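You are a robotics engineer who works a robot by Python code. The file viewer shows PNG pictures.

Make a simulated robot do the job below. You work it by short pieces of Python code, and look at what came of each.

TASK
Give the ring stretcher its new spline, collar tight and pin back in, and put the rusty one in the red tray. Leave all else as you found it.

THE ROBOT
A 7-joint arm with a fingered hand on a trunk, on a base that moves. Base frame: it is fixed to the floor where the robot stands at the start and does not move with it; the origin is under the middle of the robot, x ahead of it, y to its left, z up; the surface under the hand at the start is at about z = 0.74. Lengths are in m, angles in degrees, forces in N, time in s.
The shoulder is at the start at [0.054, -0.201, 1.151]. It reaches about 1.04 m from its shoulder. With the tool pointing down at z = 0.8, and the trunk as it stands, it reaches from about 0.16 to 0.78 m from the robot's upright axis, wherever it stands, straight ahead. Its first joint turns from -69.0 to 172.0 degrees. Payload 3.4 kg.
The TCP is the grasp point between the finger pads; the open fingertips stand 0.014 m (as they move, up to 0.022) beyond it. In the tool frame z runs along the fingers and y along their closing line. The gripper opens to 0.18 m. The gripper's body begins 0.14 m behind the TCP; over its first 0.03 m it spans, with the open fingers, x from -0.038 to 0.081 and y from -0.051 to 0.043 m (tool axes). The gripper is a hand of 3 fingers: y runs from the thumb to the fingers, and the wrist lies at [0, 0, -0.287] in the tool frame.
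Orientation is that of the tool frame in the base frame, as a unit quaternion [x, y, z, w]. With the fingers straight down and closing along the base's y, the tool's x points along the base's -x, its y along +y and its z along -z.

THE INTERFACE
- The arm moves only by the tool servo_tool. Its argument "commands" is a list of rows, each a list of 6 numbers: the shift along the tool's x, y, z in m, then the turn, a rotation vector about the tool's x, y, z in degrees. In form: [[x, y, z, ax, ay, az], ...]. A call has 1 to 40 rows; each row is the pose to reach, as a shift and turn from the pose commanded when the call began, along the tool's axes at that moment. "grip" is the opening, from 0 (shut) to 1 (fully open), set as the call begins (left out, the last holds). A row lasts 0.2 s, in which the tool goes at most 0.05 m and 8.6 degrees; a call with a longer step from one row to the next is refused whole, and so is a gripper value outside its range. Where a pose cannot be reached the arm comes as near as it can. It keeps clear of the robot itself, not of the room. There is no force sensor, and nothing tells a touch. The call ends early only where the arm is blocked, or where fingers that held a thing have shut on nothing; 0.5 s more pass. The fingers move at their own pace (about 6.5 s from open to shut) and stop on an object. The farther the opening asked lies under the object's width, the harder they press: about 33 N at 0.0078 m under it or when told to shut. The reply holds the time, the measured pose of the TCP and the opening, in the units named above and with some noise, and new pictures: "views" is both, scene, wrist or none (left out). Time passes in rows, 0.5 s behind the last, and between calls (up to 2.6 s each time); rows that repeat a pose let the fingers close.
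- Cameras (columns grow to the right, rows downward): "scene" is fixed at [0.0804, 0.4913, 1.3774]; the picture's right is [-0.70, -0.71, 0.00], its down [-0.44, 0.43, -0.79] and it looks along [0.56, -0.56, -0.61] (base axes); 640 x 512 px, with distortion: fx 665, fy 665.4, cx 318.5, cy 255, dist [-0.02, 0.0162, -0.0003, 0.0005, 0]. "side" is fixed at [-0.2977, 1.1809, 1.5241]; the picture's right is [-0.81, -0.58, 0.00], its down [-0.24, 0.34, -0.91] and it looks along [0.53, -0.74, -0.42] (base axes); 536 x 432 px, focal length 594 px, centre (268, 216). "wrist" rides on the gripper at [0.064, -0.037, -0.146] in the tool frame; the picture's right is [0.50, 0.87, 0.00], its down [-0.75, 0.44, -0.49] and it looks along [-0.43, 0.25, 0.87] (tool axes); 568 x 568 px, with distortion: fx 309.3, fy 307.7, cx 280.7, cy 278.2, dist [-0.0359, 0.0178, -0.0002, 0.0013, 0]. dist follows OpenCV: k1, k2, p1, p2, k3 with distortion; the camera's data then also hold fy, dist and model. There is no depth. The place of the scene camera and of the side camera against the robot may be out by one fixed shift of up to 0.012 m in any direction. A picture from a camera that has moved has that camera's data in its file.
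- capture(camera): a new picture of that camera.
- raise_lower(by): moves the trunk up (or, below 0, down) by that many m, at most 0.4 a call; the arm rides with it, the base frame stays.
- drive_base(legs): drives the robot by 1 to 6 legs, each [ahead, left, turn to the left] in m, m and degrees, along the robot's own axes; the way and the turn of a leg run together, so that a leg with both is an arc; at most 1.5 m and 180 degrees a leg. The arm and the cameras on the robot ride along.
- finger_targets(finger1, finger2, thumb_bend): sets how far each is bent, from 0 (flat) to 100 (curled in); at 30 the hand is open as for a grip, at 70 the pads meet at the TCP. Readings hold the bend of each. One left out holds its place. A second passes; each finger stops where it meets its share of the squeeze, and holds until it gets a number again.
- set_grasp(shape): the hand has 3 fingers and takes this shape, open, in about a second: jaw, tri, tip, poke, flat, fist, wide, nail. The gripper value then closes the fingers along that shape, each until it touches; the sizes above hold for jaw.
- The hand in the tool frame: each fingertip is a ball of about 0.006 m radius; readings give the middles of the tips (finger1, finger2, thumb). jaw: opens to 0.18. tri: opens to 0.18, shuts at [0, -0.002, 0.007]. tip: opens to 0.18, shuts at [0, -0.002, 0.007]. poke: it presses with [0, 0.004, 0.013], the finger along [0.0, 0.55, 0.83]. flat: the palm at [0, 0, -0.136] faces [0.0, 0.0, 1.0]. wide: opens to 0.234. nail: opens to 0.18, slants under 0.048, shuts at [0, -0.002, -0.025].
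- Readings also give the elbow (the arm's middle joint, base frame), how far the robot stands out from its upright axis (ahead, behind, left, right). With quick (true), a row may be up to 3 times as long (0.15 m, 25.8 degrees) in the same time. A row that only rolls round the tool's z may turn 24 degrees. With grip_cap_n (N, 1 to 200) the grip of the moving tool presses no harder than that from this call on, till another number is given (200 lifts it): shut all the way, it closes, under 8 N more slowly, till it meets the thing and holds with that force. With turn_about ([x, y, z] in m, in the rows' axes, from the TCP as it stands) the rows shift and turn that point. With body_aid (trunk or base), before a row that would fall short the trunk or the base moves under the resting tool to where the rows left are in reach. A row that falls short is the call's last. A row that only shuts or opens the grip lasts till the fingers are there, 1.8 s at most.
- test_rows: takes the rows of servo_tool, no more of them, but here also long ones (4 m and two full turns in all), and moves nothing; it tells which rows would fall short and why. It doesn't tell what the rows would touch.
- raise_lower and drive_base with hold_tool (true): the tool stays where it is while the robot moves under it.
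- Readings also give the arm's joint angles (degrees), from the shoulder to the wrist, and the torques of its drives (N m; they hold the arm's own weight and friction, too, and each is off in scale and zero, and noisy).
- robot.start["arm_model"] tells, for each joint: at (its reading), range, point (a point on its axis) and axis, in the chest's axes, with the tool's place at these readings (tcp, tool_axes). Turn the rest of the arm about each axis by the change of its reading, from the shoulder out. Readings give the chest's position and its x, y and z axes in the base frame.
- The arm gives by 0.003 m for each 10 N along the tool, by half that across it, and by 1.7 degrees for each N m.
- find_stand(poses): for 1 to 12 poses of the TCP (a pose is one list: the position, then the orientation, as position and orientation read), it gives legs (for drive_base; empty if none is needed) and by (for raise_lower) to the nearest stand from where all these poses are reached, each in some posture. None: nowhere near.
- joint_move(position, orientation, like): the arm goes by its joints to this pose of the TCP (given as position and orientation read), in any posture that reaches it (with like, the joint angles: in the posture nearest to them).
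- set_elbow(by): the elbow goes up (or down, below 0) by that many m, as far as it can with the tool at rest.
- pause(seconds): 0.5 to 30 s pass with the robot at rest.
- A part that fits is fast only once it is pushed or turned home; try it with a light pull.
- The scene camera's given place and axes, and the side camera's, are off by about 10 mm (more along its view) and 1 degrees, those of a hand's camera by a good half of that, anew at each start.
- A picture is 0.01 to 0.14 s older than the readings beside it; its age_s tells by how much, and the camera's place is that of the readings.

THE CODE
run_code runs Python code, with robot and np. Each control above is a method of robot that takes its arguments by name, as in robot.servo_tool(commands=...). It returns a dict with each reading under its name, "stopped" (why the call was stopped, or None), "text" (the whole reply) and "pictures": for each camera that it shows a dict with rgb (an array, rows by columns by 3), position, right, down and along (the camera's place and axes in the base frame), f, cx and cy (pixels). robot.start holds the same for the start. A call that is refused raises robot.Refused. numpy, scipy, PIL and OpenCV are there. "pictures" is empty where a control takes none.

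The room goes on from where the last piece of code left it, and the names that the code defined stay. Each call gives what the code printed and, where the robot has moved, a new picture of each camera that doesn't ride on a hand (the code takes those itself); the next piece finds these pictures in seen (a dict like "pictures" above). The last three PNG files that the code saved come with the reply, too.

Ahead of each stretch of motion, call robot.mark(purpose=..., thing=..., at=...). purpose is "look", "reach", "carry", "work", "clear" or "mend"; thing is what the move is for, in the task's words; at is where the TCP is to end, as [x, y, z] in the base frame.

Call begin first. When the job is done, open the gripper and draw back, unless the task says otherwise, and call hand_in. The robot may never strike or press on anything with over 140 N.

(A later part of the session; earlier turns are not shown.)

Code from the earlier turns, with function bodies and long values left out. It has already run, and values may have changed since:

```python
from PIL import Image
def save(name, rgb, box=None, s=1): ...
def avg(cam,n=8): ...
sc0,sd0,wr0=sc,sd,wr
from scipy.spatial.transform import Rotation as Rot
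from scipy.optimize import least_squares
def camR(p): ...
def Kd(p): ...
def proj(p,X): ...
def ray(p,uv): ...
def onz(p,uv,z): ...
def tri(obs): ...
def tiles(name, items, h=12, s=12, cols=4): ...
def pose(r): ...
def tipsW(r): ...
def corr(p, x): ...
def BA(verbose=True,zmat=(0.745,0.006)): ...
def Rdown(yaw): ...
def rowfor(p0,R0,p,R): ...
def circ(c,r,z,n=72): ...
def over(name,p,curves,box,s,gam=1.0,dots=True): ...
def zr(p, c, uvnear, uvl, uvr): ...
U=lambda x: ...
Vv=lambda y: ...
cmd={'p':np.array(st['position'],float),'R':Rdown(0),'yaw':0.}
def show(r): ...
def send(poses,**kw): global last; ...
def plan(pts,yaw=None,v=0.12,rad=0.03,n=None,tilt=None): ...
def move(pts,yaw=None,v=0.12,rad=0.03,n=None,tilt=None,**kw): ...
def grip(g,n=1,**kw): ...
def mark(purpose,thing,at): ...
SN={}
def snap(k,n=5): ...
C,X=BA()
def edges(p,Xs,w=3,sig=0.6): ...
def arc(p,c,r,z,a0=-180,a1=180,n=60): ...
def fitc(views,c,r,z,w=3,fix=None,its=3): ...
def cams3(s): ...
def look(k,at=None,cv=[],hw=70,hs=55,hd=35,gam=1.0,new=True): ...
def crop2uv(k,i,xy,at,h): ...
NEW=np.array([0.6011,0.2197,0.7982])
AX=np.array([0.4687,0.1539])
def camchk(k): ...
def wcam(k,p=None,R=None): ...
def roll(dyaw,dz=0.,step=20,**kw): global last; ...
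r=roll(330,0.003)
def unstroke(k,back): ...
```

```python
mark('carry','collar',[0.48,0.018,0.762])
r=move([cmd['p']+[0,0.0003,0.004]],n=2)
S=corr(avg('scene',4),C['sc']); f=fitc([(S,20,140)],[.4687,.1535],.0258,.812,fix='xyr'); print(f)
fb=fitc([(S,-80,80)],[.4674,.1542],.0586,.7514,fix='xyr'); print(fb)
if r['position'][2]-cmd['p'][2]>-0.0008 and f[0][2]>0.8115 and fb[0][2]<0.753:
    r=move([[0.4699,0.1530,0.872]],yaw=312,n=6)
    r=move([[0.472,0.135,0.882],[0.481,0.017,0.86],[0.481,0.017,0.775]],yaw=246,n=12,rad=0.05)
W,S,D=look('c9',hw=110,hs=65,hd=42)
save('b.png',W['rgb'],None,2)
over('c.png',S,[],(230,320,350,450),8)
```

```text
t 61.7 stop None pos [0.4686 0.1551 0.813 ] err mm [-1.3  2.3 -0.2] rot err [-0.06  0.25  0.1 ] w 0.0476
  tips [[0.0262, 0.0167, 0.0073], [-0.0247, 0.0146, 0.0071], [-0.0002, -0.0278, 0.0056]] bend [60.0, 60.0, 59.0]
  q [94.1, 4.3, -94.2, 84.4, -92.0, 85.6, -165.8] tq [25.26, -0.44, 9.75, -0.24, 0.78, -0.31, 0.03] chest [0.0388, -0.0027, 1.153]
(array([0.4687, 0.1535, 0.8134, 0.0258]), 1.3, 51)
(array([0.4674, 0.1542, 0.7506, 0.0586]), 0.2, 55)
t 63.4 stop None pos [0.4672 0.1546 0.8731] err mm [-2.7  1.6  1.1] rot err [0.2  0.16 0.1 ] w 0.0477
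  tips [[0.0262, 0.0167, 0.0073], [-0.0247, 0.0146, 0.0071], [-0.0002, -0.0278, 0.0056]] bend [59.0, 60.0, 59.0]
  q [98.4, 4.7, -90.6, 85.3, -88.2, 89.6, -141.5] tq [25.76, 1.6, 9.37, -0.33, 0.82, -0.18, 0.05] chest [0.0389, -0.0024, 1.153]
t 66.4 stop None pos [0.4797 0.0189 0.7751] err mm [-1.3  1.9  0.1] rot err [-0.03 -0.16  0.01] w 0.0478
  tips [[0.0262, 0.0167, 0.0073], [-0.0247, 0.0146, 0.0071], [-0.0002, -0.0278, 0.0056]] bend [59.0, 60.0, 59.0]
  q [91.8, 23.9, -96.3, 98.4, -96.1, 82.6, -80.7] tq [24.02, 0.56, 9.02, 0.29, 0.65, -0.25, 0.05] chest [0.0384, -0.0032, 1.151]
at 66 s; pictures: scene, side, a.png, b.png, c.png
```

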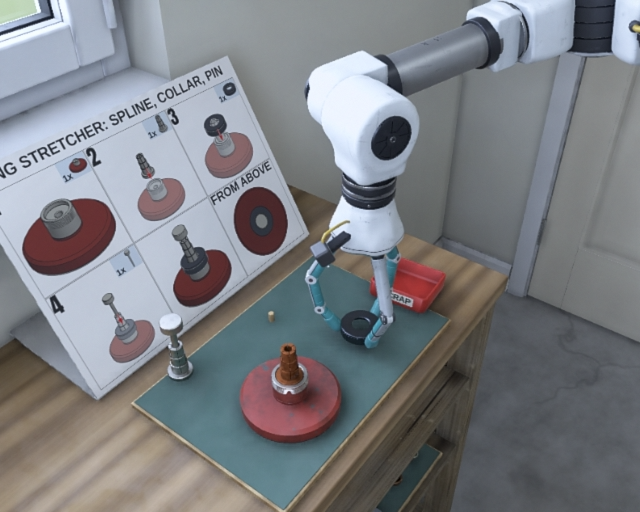

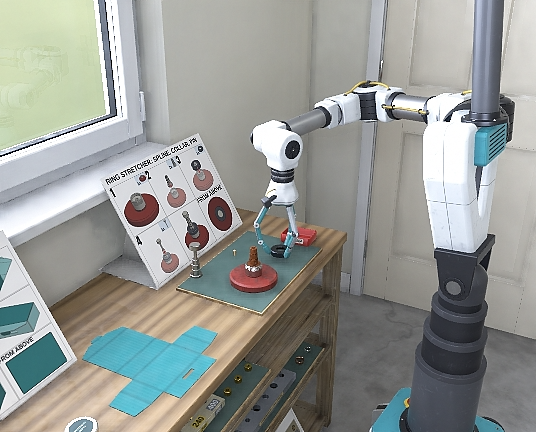

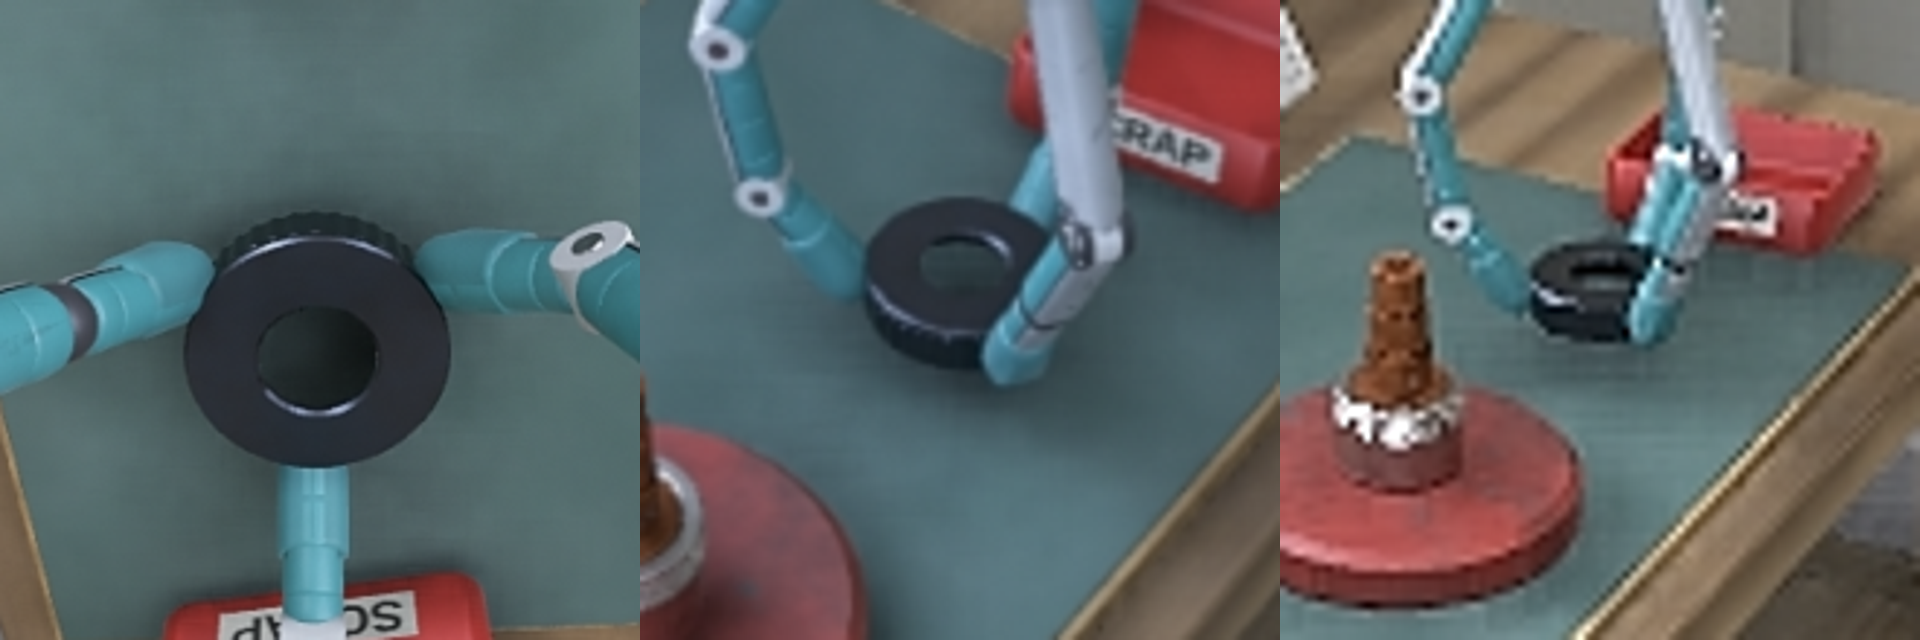

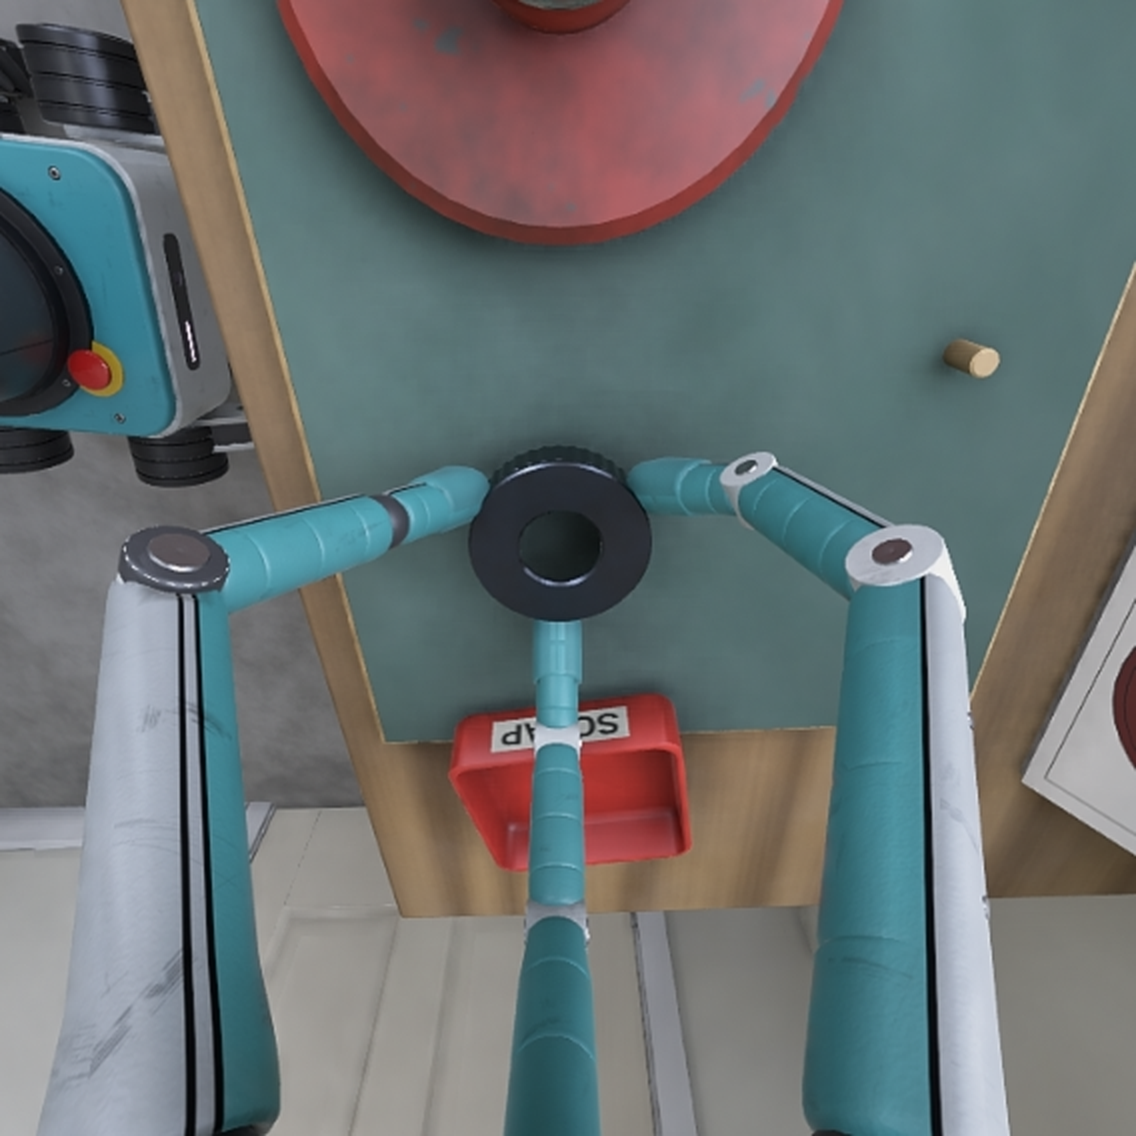

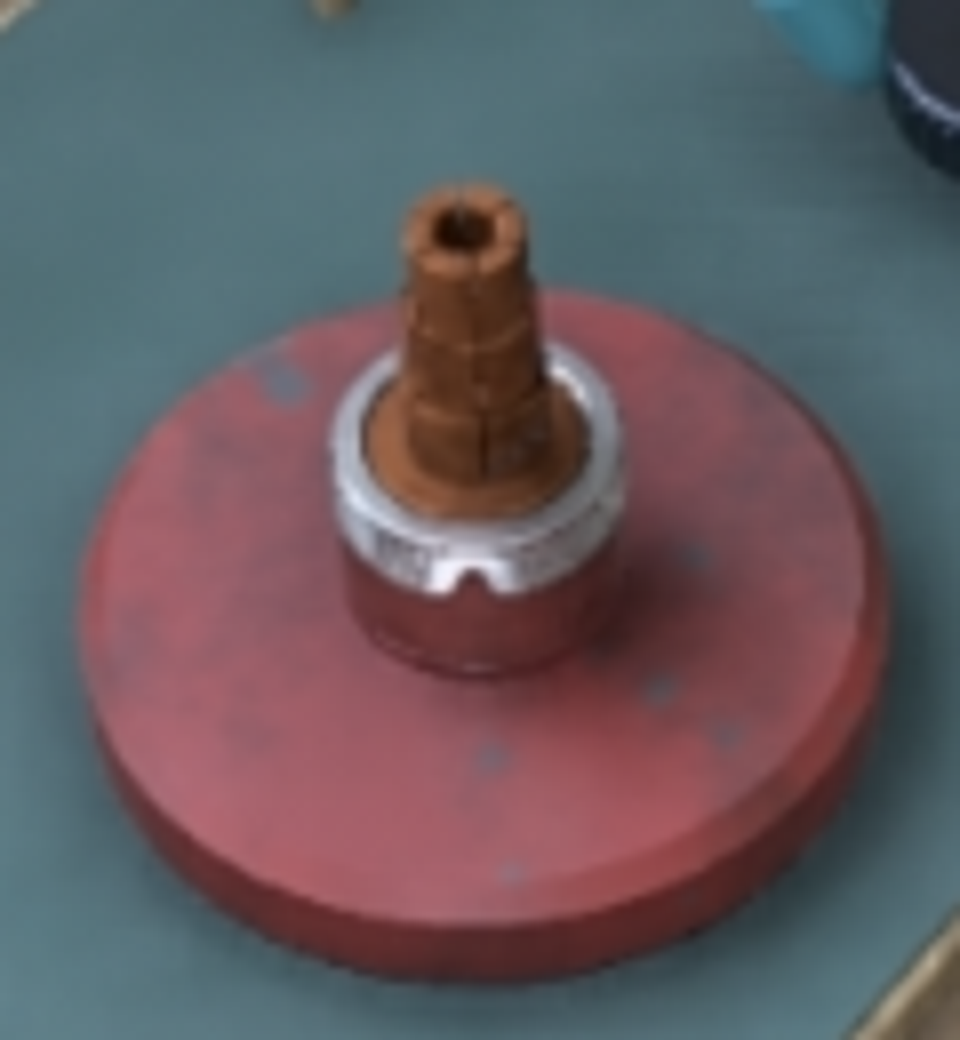

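```python
camchk('c9')
p,R=pose(SN['c9']['r']); W9=wcam('c9',p,R)
o={'peg':(492.2,181),'matNR':(191.5,371.3),'cardR':(511,389.8)}
for k in o: print(k,proj(W,X[k]).round(1),proj(W9,X[k]).round(1),o[k])
tiles('a.png',[(W,uv,k) for k,uv in o.items()],h=14,s=10,cols=3)
print('collar',fitc([(W9,-180,180),(S,-170,10)],p,.0258,.7745,w=4))
print('collarbot',fitc([(W9,-45,45),(S,-80,10)],p,.0258,.761,w=4,fix='r'))
W0=corr(wr0,C['wr']); SC=corr(sc0,C['sc']); SD=corr(sd0,C['sd'])
def rr(x,n=14):
    # rounded-rectangle sides: centre, z, yaw, tilt, half sizes
    R=Rot.from_rotvec([x[4],x[5],0])*Rot.from_euler('z',x[3]); a,b=x[6],x[7]; t=np.linspace(-.75,.75,n)
    sides=[np.c_[a*t,np.full(n,b)],np.c_[np.full(n,a),b*t],np.c_[a*t,np.full(n,-b)],np.c_[np.full(n,-a),b*t]]
    return [x[:3]+R.apply(np.c_[s,np.zeros(n)]) for s in sides]
x=np.array([.501,-.104,.770,np.radians(16),.06,0,.046,.042])
use=[(W0,0),(W0,1),(W0,2),(SC,1),(SC,2),(W9,1),(W9,2),(W9,3),(SD,2)]
for w_ in (5,4,2):
    E=[(p_,i)+edges(p_,rr(x)[i],w_) for p_,i in use]
    s_=least_squares(lambda x:np.concatenate([(((proj(p_,rr(x)[i])-e)*n).sum(1))[ok] for p_,i,e,n,ok,g in E]),x,loss='cauchy',f_scale=.5,x_scale=.001); x=s_.x
TR=x; print(x.round(4),np.degrees(x[3:6]),np.median(abs(s_.fun)))
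out=Image.new('RGB',(1800,600))
for i,(p_,h) in enumerate(((W0,60),(SC,45),(W9,70))):
    u,v=proj(p_,x[:3])[0].astype(int); out.paste(over(None,p_,rr(x),(u-h,v-h,u+h,v+h),300/h),(600*i,0))
out.save('b.png')
```

```text
c9 [  0.5  -7.6 163.7] [  1.6  -5.9 164.8]
peg [[494.4 184.3]] [[492.6 182.4]] (492.2, 181)
matNR [[193.2 374.3]] [[190.3 373.9]] (191.5, 371.3)
cardR [[509.7 390.3]] [[509.1 390.8]] (511, 389.8)
collar (array([0.4814, 0.0192, 0.7771, 0.0255]), 0.21, 115)
collarbot (array([0.4814, 0.0193, 0.7658, 0.0258]), 0.22, 120)
[ 0.5006 -0.1062  0.7709  0.2727  0.1657  0.0269  0.0403  0.0408] [15.62332421  9.49381259  1.54349535] 0.1314541495589544
at 66 s; pictures: a.png, b.png
```

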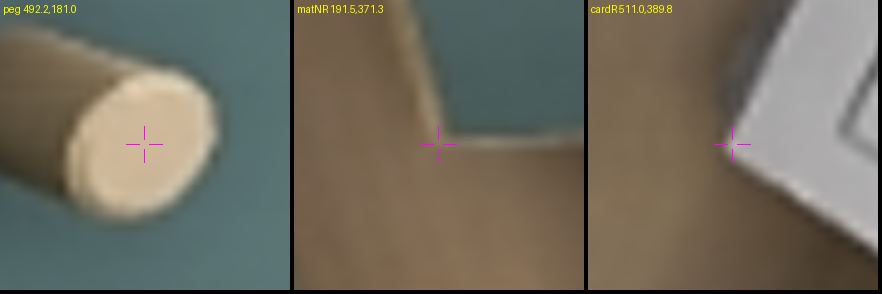

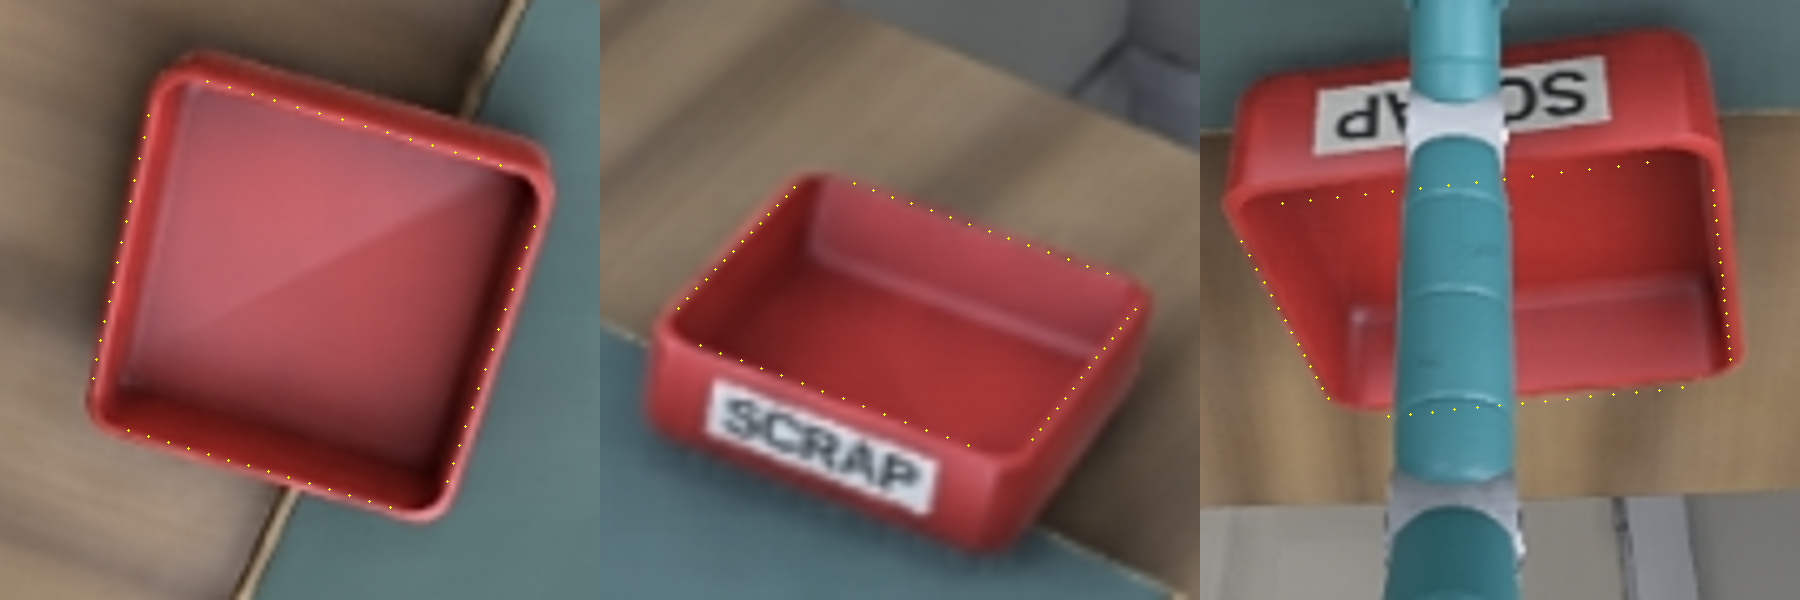

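```python
r=move([[0.481,0.017,0.7605]],n=3)
mark('clear','collar',[0.48,0.018,0.80])
r=grip(0.345)
snap('c10')
mark('reach','rusty spline',[0.4687,0.154,0.842])
r=move([[0.481,0.017,0.83],[0.474,0.10,0.885],[0.4702,0.1526,0.885],[0.4702,0.1526,0.868]],yaw=162,n=16,rad=0.04)
W,S,D=look('r0',at=[.4687,.154,.82],hw=70,hs=50,hd=35); camchk('r0')
w=wcam('r0'); print(fitc([(w,-180,180)],AX,.0045,.8415,fix='z',w=4),fitc([(W,-180,180),(S,-180,180)],AX,.0045,.842,w=3))
print('collar',fitc([(S,-180,180)],[.481,.019],.0258,.7605,fix='r',w=4),fitc([(S,-180,180)],[.481,.019],.0258,.7605,fix='z',w=4))
save('b.png',W['rgb'],None,2)
```

```text
t 67.3 stop None pos [0.4788 0.0195 0.7636] err mm [-2.2  2.5  3.1] rot err [-0.03 -0.16  0.01] w 0.0478
  tips [[0.0262, 0.0167, 0.0073], [-0.0247, 0.0146, 0.0071], [-0.0002, -0.0278, 0.0056]] bend [60.0, 60.0, 59.0]
  q [90.8, 23.6, -96.8, 97.9, -97.1, 81.7, -80.8] tq [22.53, 0.95, 8.21, 0.42, 0.36, -0.38, -0.06] chest [0.0382, -0.0032, 1.1511]
t 68.7 stop None pos [0.479  0.0198 0.7636] err mm [-2.   2.8  3.1] rot err [-0.07 -0.32  0.01] w 0.0623
  tips [[0.0327, 0.0193, 0.0067], [-0.0333, 0.0188, 0.0066], [0.0, -0.0368, 0.007]] bend [56.0, 56.0, 56.0]
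  q [90.7, 23.6, -96.8, 97.8, -97.2, 81.7, -80.8] tq [21.99, 1.13, 6.83, 0.21, 0.16, -0.09, -0.05] chest [0.0382, -0.0026, 1.1509]
t 72.3 stop None pos [0.4688 0.1536 0.8708] err mm [-1.4  1.   2.8] rot err [0.28 0.3  0.17] w 0.0625
  tips [[0.0316, 0.0185, 0.0072], [-0.0316, 0.0182, 0.0071], [-0.0002, -0.0381, 0.0074]] bend [56.0, 56.0, 56.0]
  q [98.3, 4.9, -90.9, 85.3, -88.3, 89.3, 8.2] tq [24.17, 0.6, 9.19, -0.89, 0.66, -0.24, -0.04] chest [0.0392, -0.0019, 1.1521]
r0 [  2.1  -6.5 160.9] [  3.3  -8.9 162.7]
(array([0.4699, 0.1545, 0.8415, 0.0045]), 0.09, 60) (array([0.4694, 0.1537, 0.8413, 0.0042]), 0.26, 103)
collar (array([0.4731, 0.0278, 0.7749, 0.0258]), 0.12, 52) (array([0.4824, 0.017 , 0.7605, 0.0264]), 0.12, 52)
at 72 s; pictures: scene, side, a.png, b.png
```

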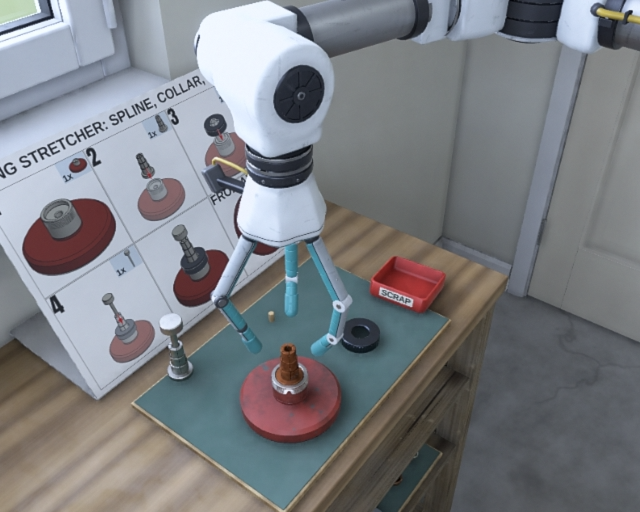

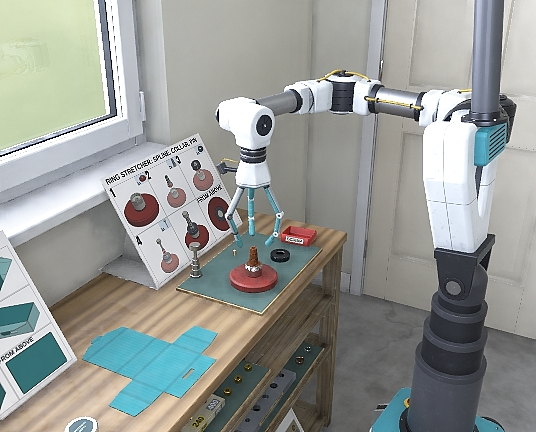

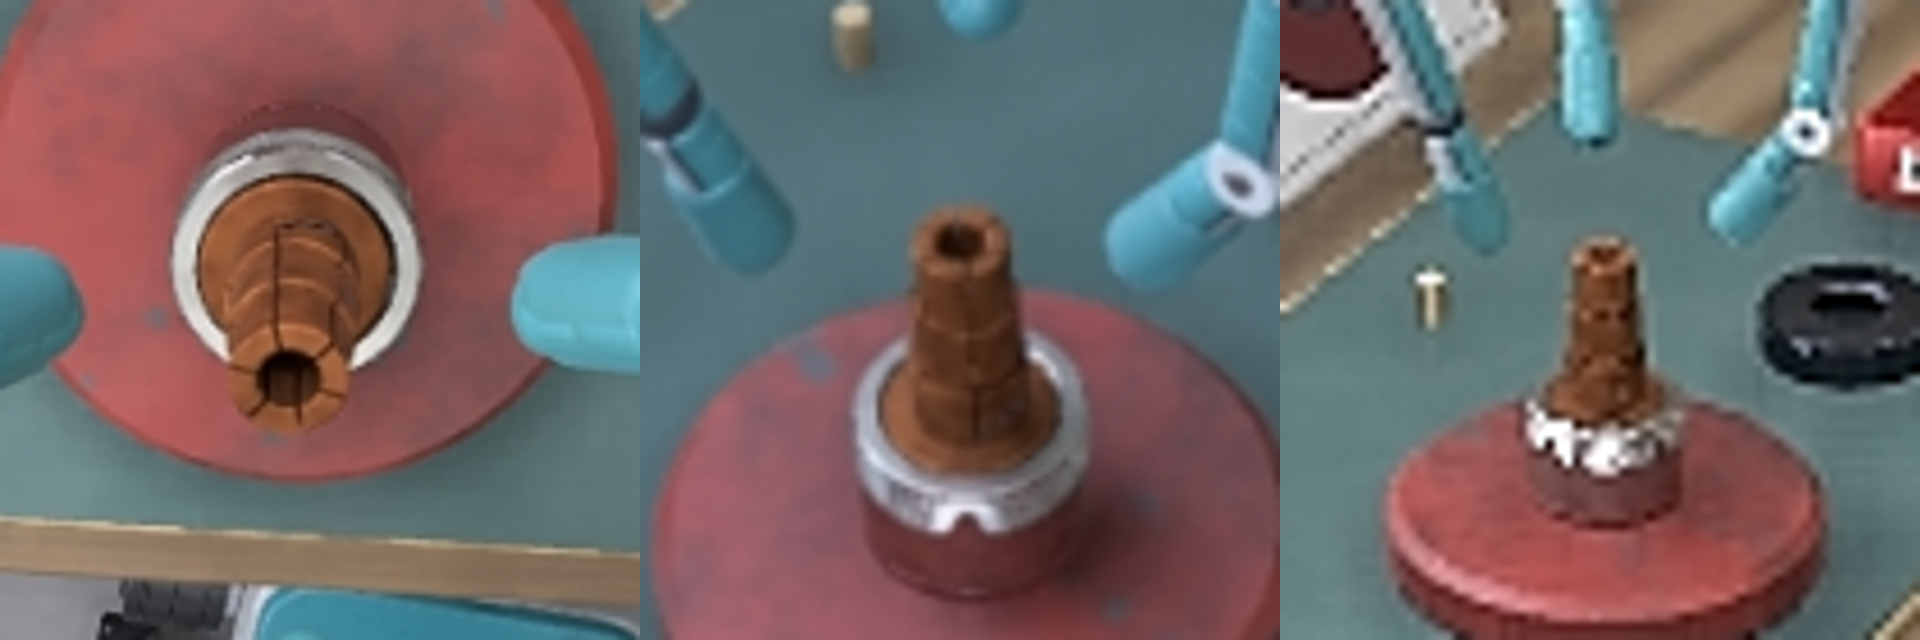

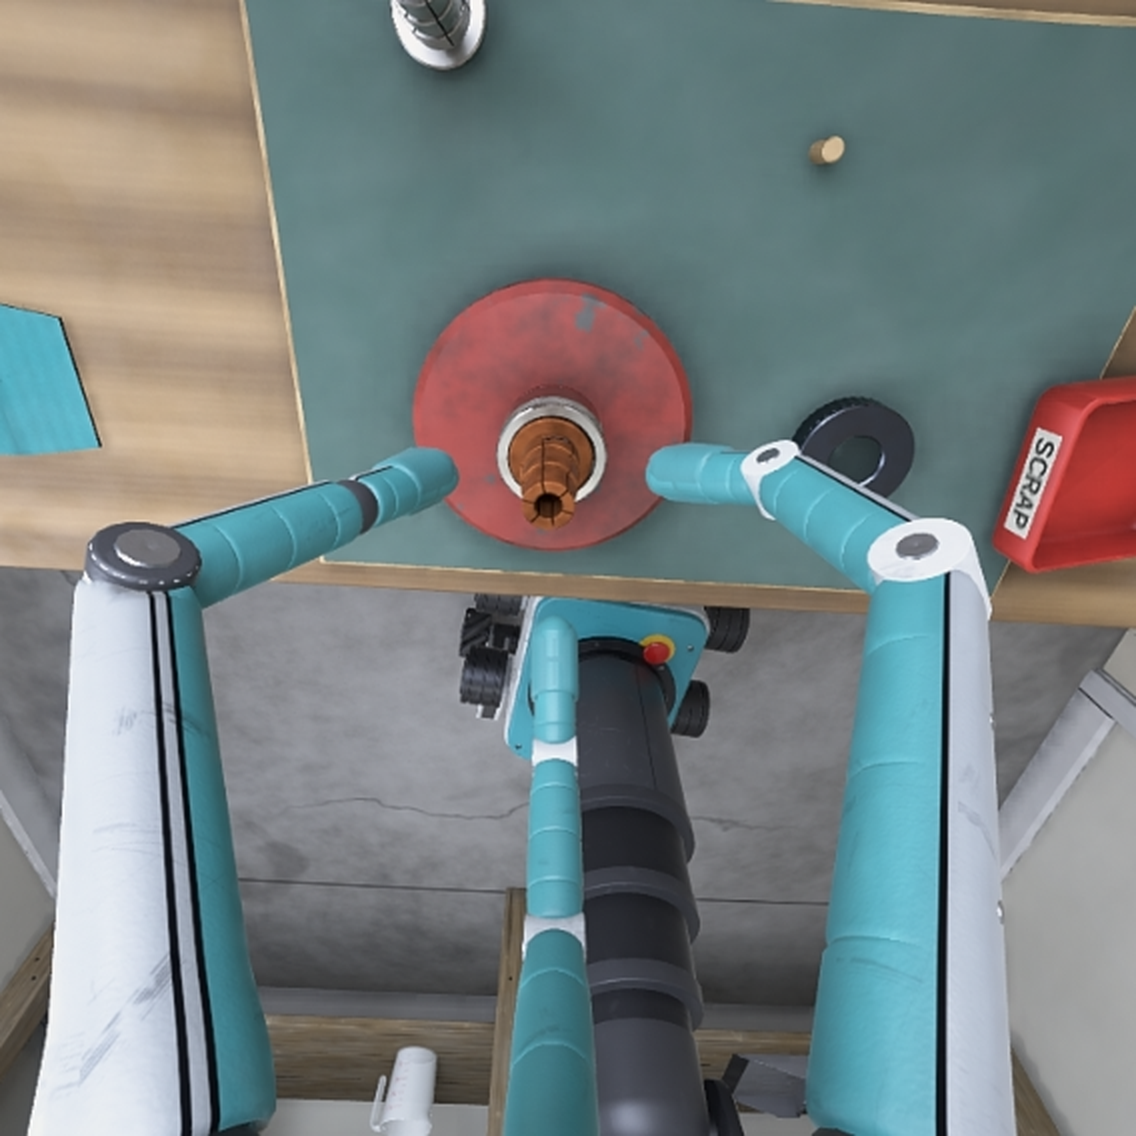

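```python
r=move([[0.4700,0.1542,0.855],[0.4700,0.1542,0.8400]],n=5,grip=0.16)
W,S,D=look('r1',at=[.4687,.154,.82],hw=80,hs=50,hd=35); camchk('r1'); Image.open('a.png').save('b.png')
w=wcam('r1'); f=fitc([(w,-180,180)],[.47,.1542],.0045,.8408,fix='z',w=4); print(f)
if np.linalg.norm(f[0][:2]-cmd['p'][:2])<0.0015:
    r=grip(0.0,grip_cap_n=15)
    W,S,D=look('r2',at=[.4687,.154,.82],hw=80,hs=50,hd=35); camchk('r2')
    w=wcam('r2'); print(fitc([(w,-180,180)],[.47,.1542],.0045,.8408,fix='z',w=4))
```

```text
t 73.8 stop None pos [0.4687 0.1542 0.8425] err mm [-1.3  0.   2.5] rot err [0.28 0.3  0.17] w 0.0289
  tips [[0.0186, 0.011, 0.0081], [-0.0187, 0.0113, 0.0076], [0.0003, -0.0215, 0.0074]] bend [63.0, 63.0, 64.0]
  q [96.1, 4.5, -92.5, 84.9, -90.2, 87.4, 8.2] tq [24.59, 1.32, 9.54, -0.11, 0.64, -0.16, -0.04] chest [0.0391, -0.0019, 1.1522]
r1 [  2.2  -6.9 161.3] [  2.5  -9.2 162.8]
(array([0.4693, 0.1538, 0.8408, 0.0046]), 0.1, 60)
t 75.3 stop None pos [0.4688 0.1541 0.8423] err mm [-1.2 -0.1  2.3] rot err [0.28 0.3  0.17] w 0.0133
  tips [[0.0102, 0.0072, 0.007], [-0.0105, 0.0068, 0.0075], [-0.0003, -0.0111, 0.0057]] bend [68.0, 67.0, 67.0]
  q [96.1, 4.5, -92.5, 84.9, -90.2, 87.4, 8.3] tq [25.35, 0.44, 10.45, -0.32, 0.76, -0.19, -0.03] chest [0.0392, -0.0018, 1.1521]
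r2 [  2.2  -7.  161.1] [  2.4  -9.1 162.6]
(array([0.4681, 0.1532, 0.8408, 0.0045]), 0.09, 60)
at 75 s; pictures: scene, side, b.png, a.png
```

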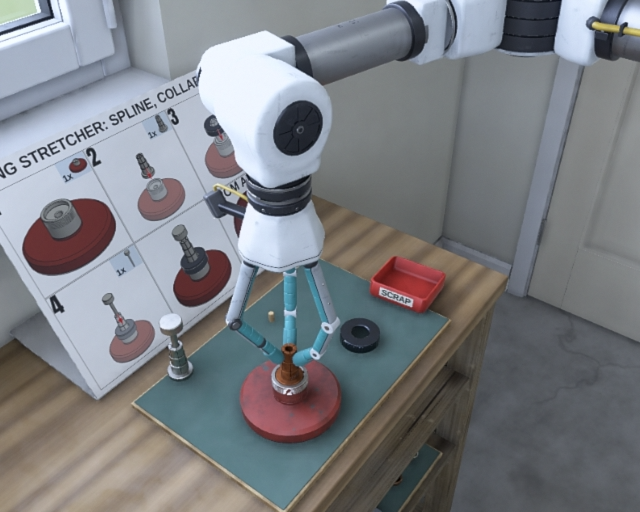

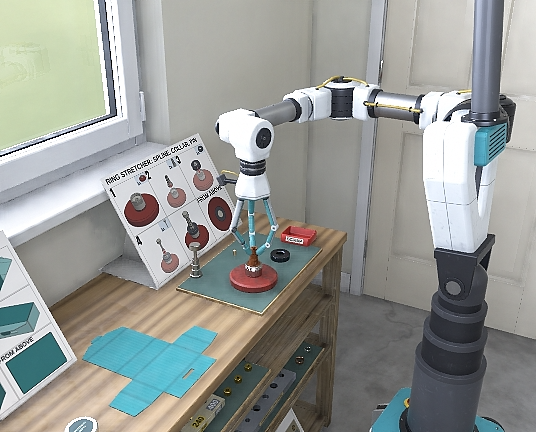

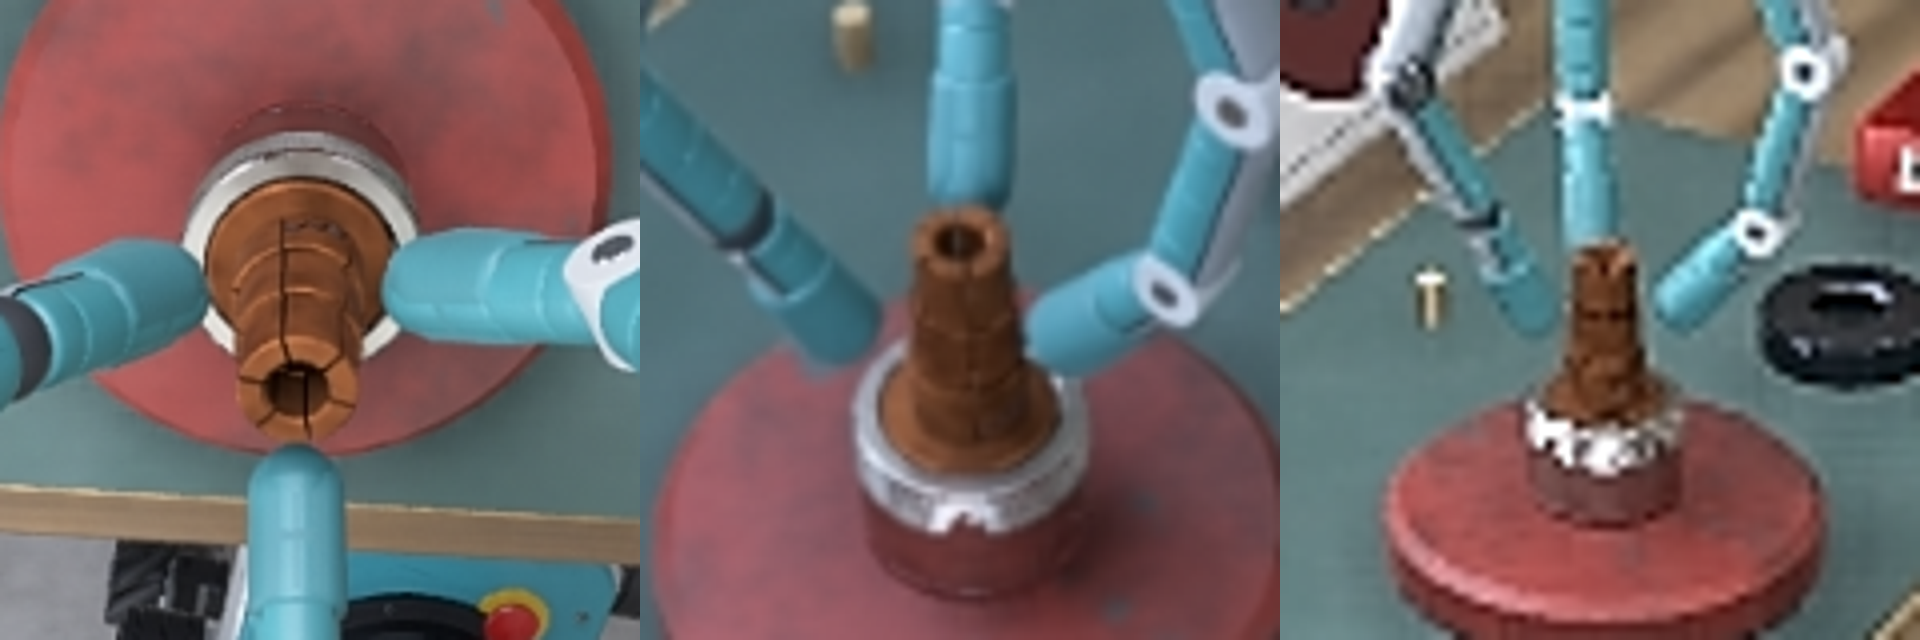

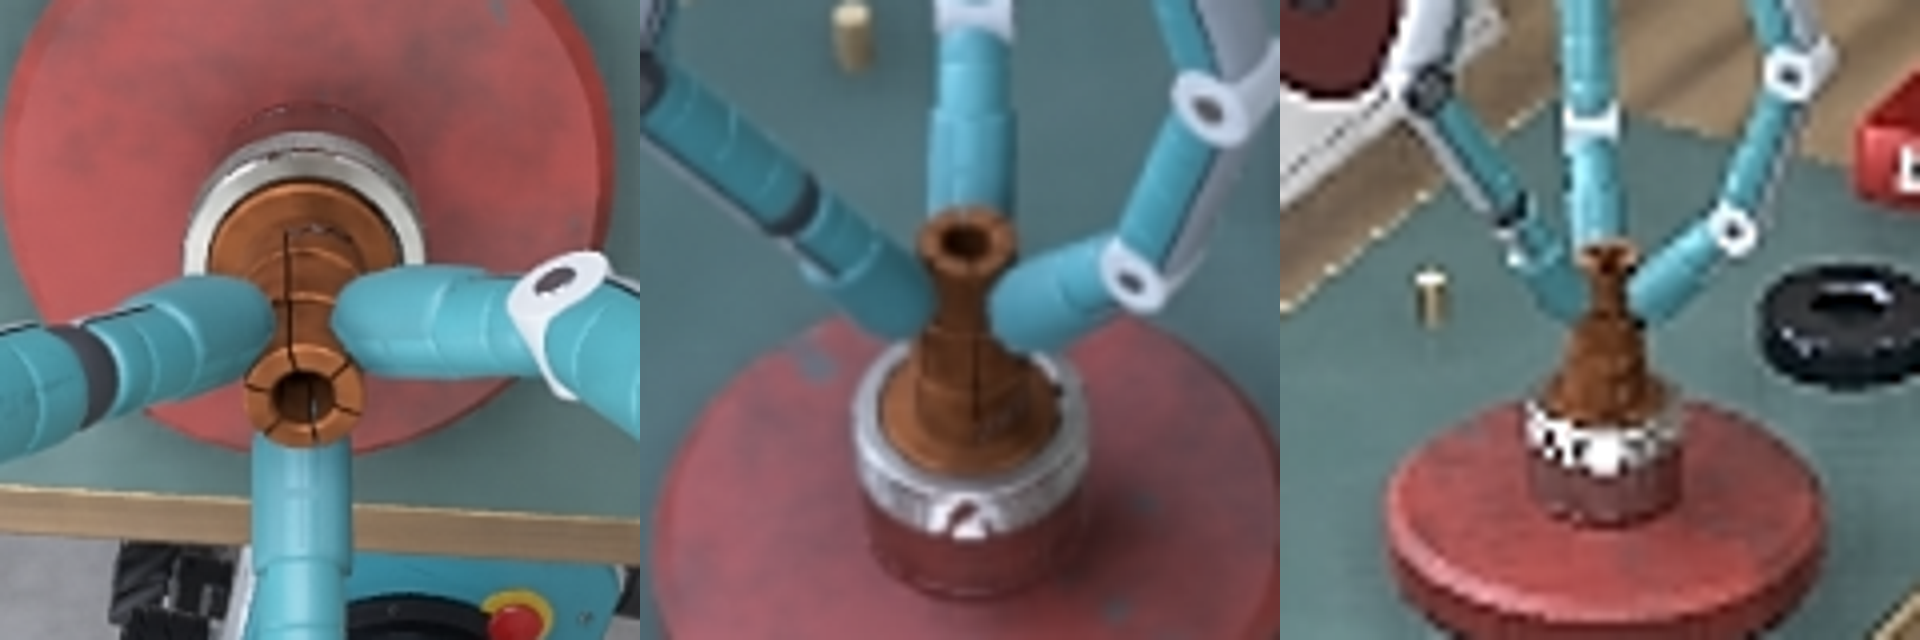

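```python
mark('carry','rusty spline',[0.590,0.116,0.798])
r=move([[0.4700,0.1542,0.862]],n=4)
W,S,D=look('r3',at=[.4687,.154,.825],hw=70,hs=50,hd=35); camchk('r3')
```

```text
t 76.7 stop None pos [0.4694 0.1556 0.8625] err mm [-0.6  1.4  0.5] rot err [0.28 0.3  0.17] w 0.0133
  tips [[0.011, 0.006, 0.0076], [-0.0105, 0.0068, 0.0075], [-0.0003, -0.0111, 0.0057]] bend [68.0, 67.0, 67.0]
  q [97.7, 4.6, -91.2, 85.1, -88.8, 88.9, 8.2] tq [25.36, 0.94, 9.45, -0.83, 0.8, -0.07, -0.07] chest [0.0393, -0.0018, 1.1521]
r3 [  0.4  -7.2 162.8] [  1.9  -7.7 163.1]
at 77 s; pictures: scene, side, a.png
```

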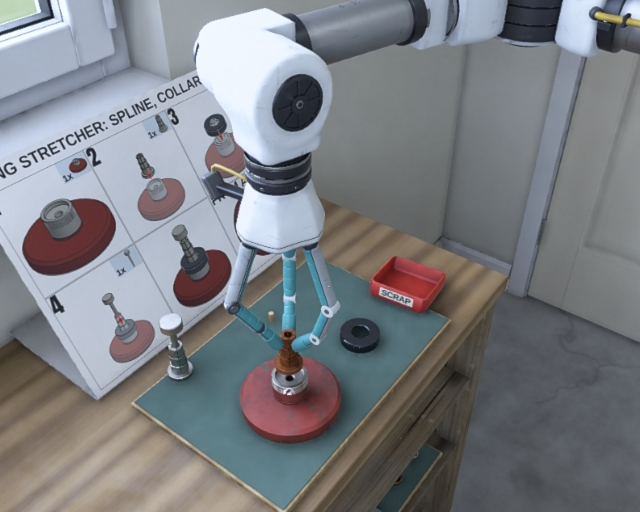

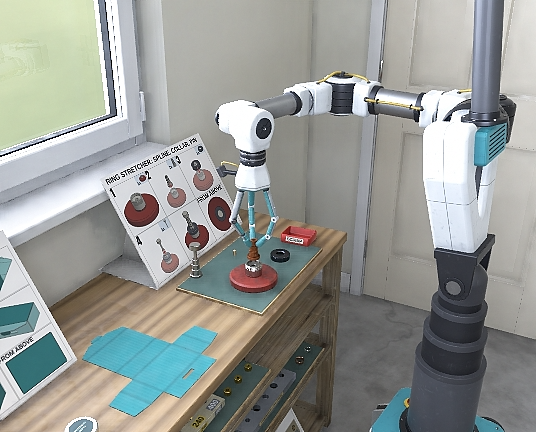

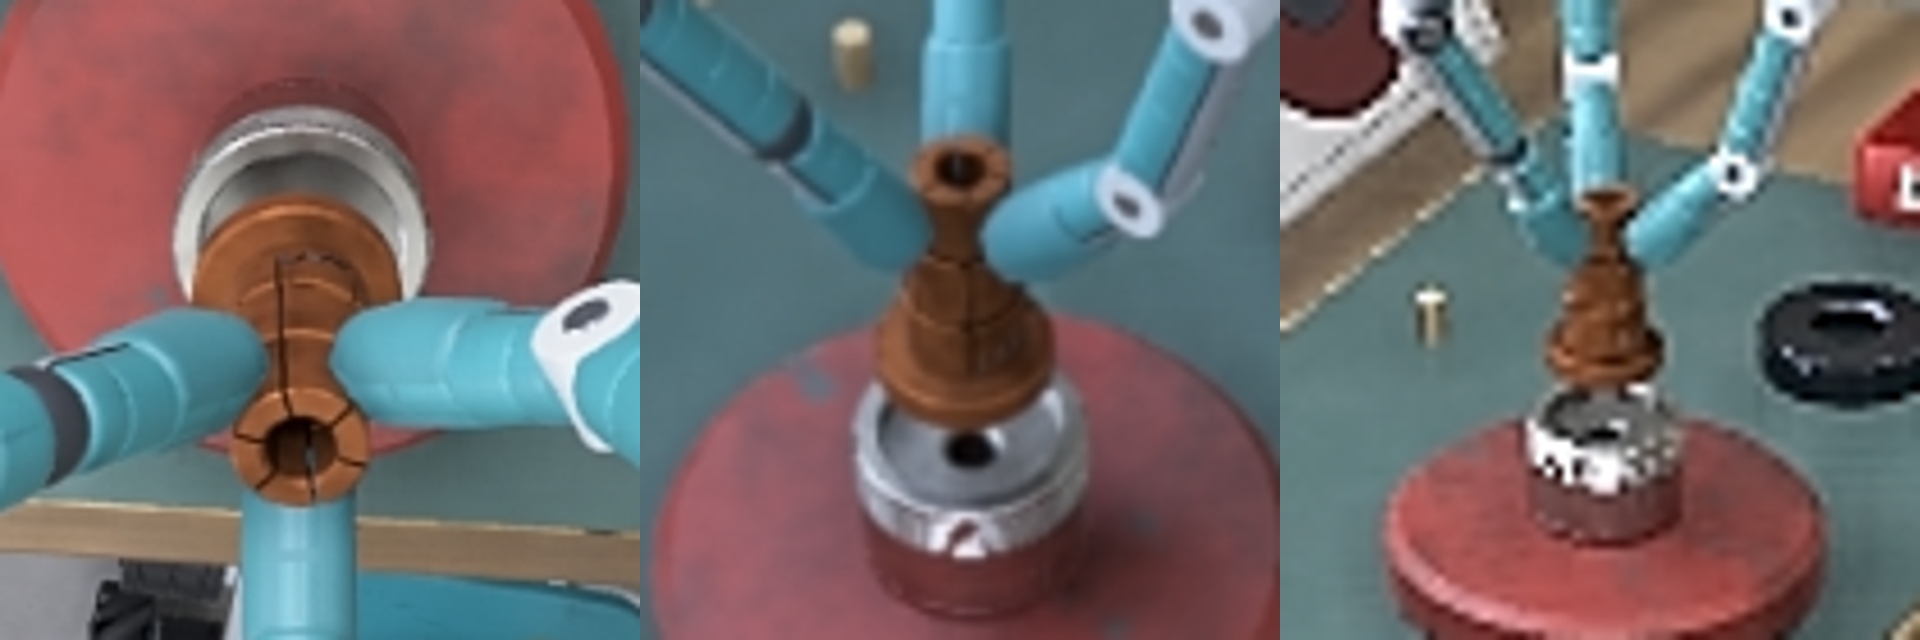

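```python
r=move([[0.50,0.145,0.866],[0.591,0.116,0.858],[0.591,0.116,0.7962]],yaw=170,n=12,rad=0.03)
snap('r4')
mark('clear','rusty spline',[0.590,0.116,0.86])
r=grip(0.22)
snap('r5')
mark('reach','pin',[0.601,0.220,0.84])
r=move([[0.591,0.116,0.875],[0.6025,0.2195,0.878],[0.6025,0.2195,0.860]],n=10,rad=0.03,grip=0.24)
W,S,D=look('q0',at=[.601,.2197,.82],hw=70,hs=50,hd=35); camchk('q0')
w=wcam('q0')
print(fitc([(W,-180,180),(S,-180,180)],NEW,.0126,.838,w=5))
print(fitc([(w,-180,180)],NEW,.0126,.838,w=5,fix='r'),fitc([(w,-180,180)],NEW,.0126,.837,w=5,fix='z'))
save('b.png',W['rgb'],None,2)
```

```text
t 79.5 stop None pos [0.5891 0.1174 0.7978] err mm [-1.9  1.4  1.6] rot err [-0.  -0.  -0.1] w 0.0133
  tips [[0.011, 0.006, 0.0076], [-0.0105, 0.0068, 0.0075], [-0.0003, -0.0111, 0.0057]] bend [68.0, 67.0, 67.0]
  q [92.6, 5.5, -93.8, 65.5, -92.1, 84.4, -19.6] tq [26.95, -0.16, 8.15, -0.61, 0.59, -0.21, -0.1] chest [0.0397, -0.0021, 1.1521]
t 80.8 stop None pos [0.5888 0.1175 0.7978] err mm [-2.2  1.5  1.6] rot err [-0.  -0.  -0.1] w 0.0392
  tips [[0.0215, 0.0129, 0.0076], [-0.0218, 0.013, 0.0072], [0.0, -0.0264, 0.007]] bend [61.0, 61.0, 61.0]
  q [92.6, 5.5, -93.8, 65.5, -92.1, 84.4, -19.6] tq [27.15, 0.55, 8.35, 0.04, 0.59, -0.14, 0.01] chest [0.0395, -0.0021, 1.1521]
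t 83.3 stop None pos [0.6016 0.2227 0.8601] err mm [-0.9  3.2  0.1] rot err [-0.  -0.  -0.1] w 0.043
  tips [[0.0241, 0.0145, 0.0085], [-0.0233, 0.0148, 0.0071], [0.0003, -0.0281, 0.0072]] bend [60.0, 60.0, 60.0]
  q [97.0, -12.0, -91.2, 43.7, -88.9, 89.3, -24.3] tq [26.77, 1.6, 6.32, -0.68, 0.53, -0.24, 0.01] chest [0.0381, 0.0006, 1.1511]
q0 [  2.4  -7.7 162.5] [  5.7  -7.5 162.7]
(array([0.6005, 0.221 , 0.8394, 0.0128]), 0.27, 96)
(array([0.6055, 0.219 , 0.8452, 0.0126]), 0.22, 60) (array([0.6018, 0.2178, 0.837 , 0.0132]), 0.21, 60)
at 83 s; pictures: scene, side, a.png, b.png
```

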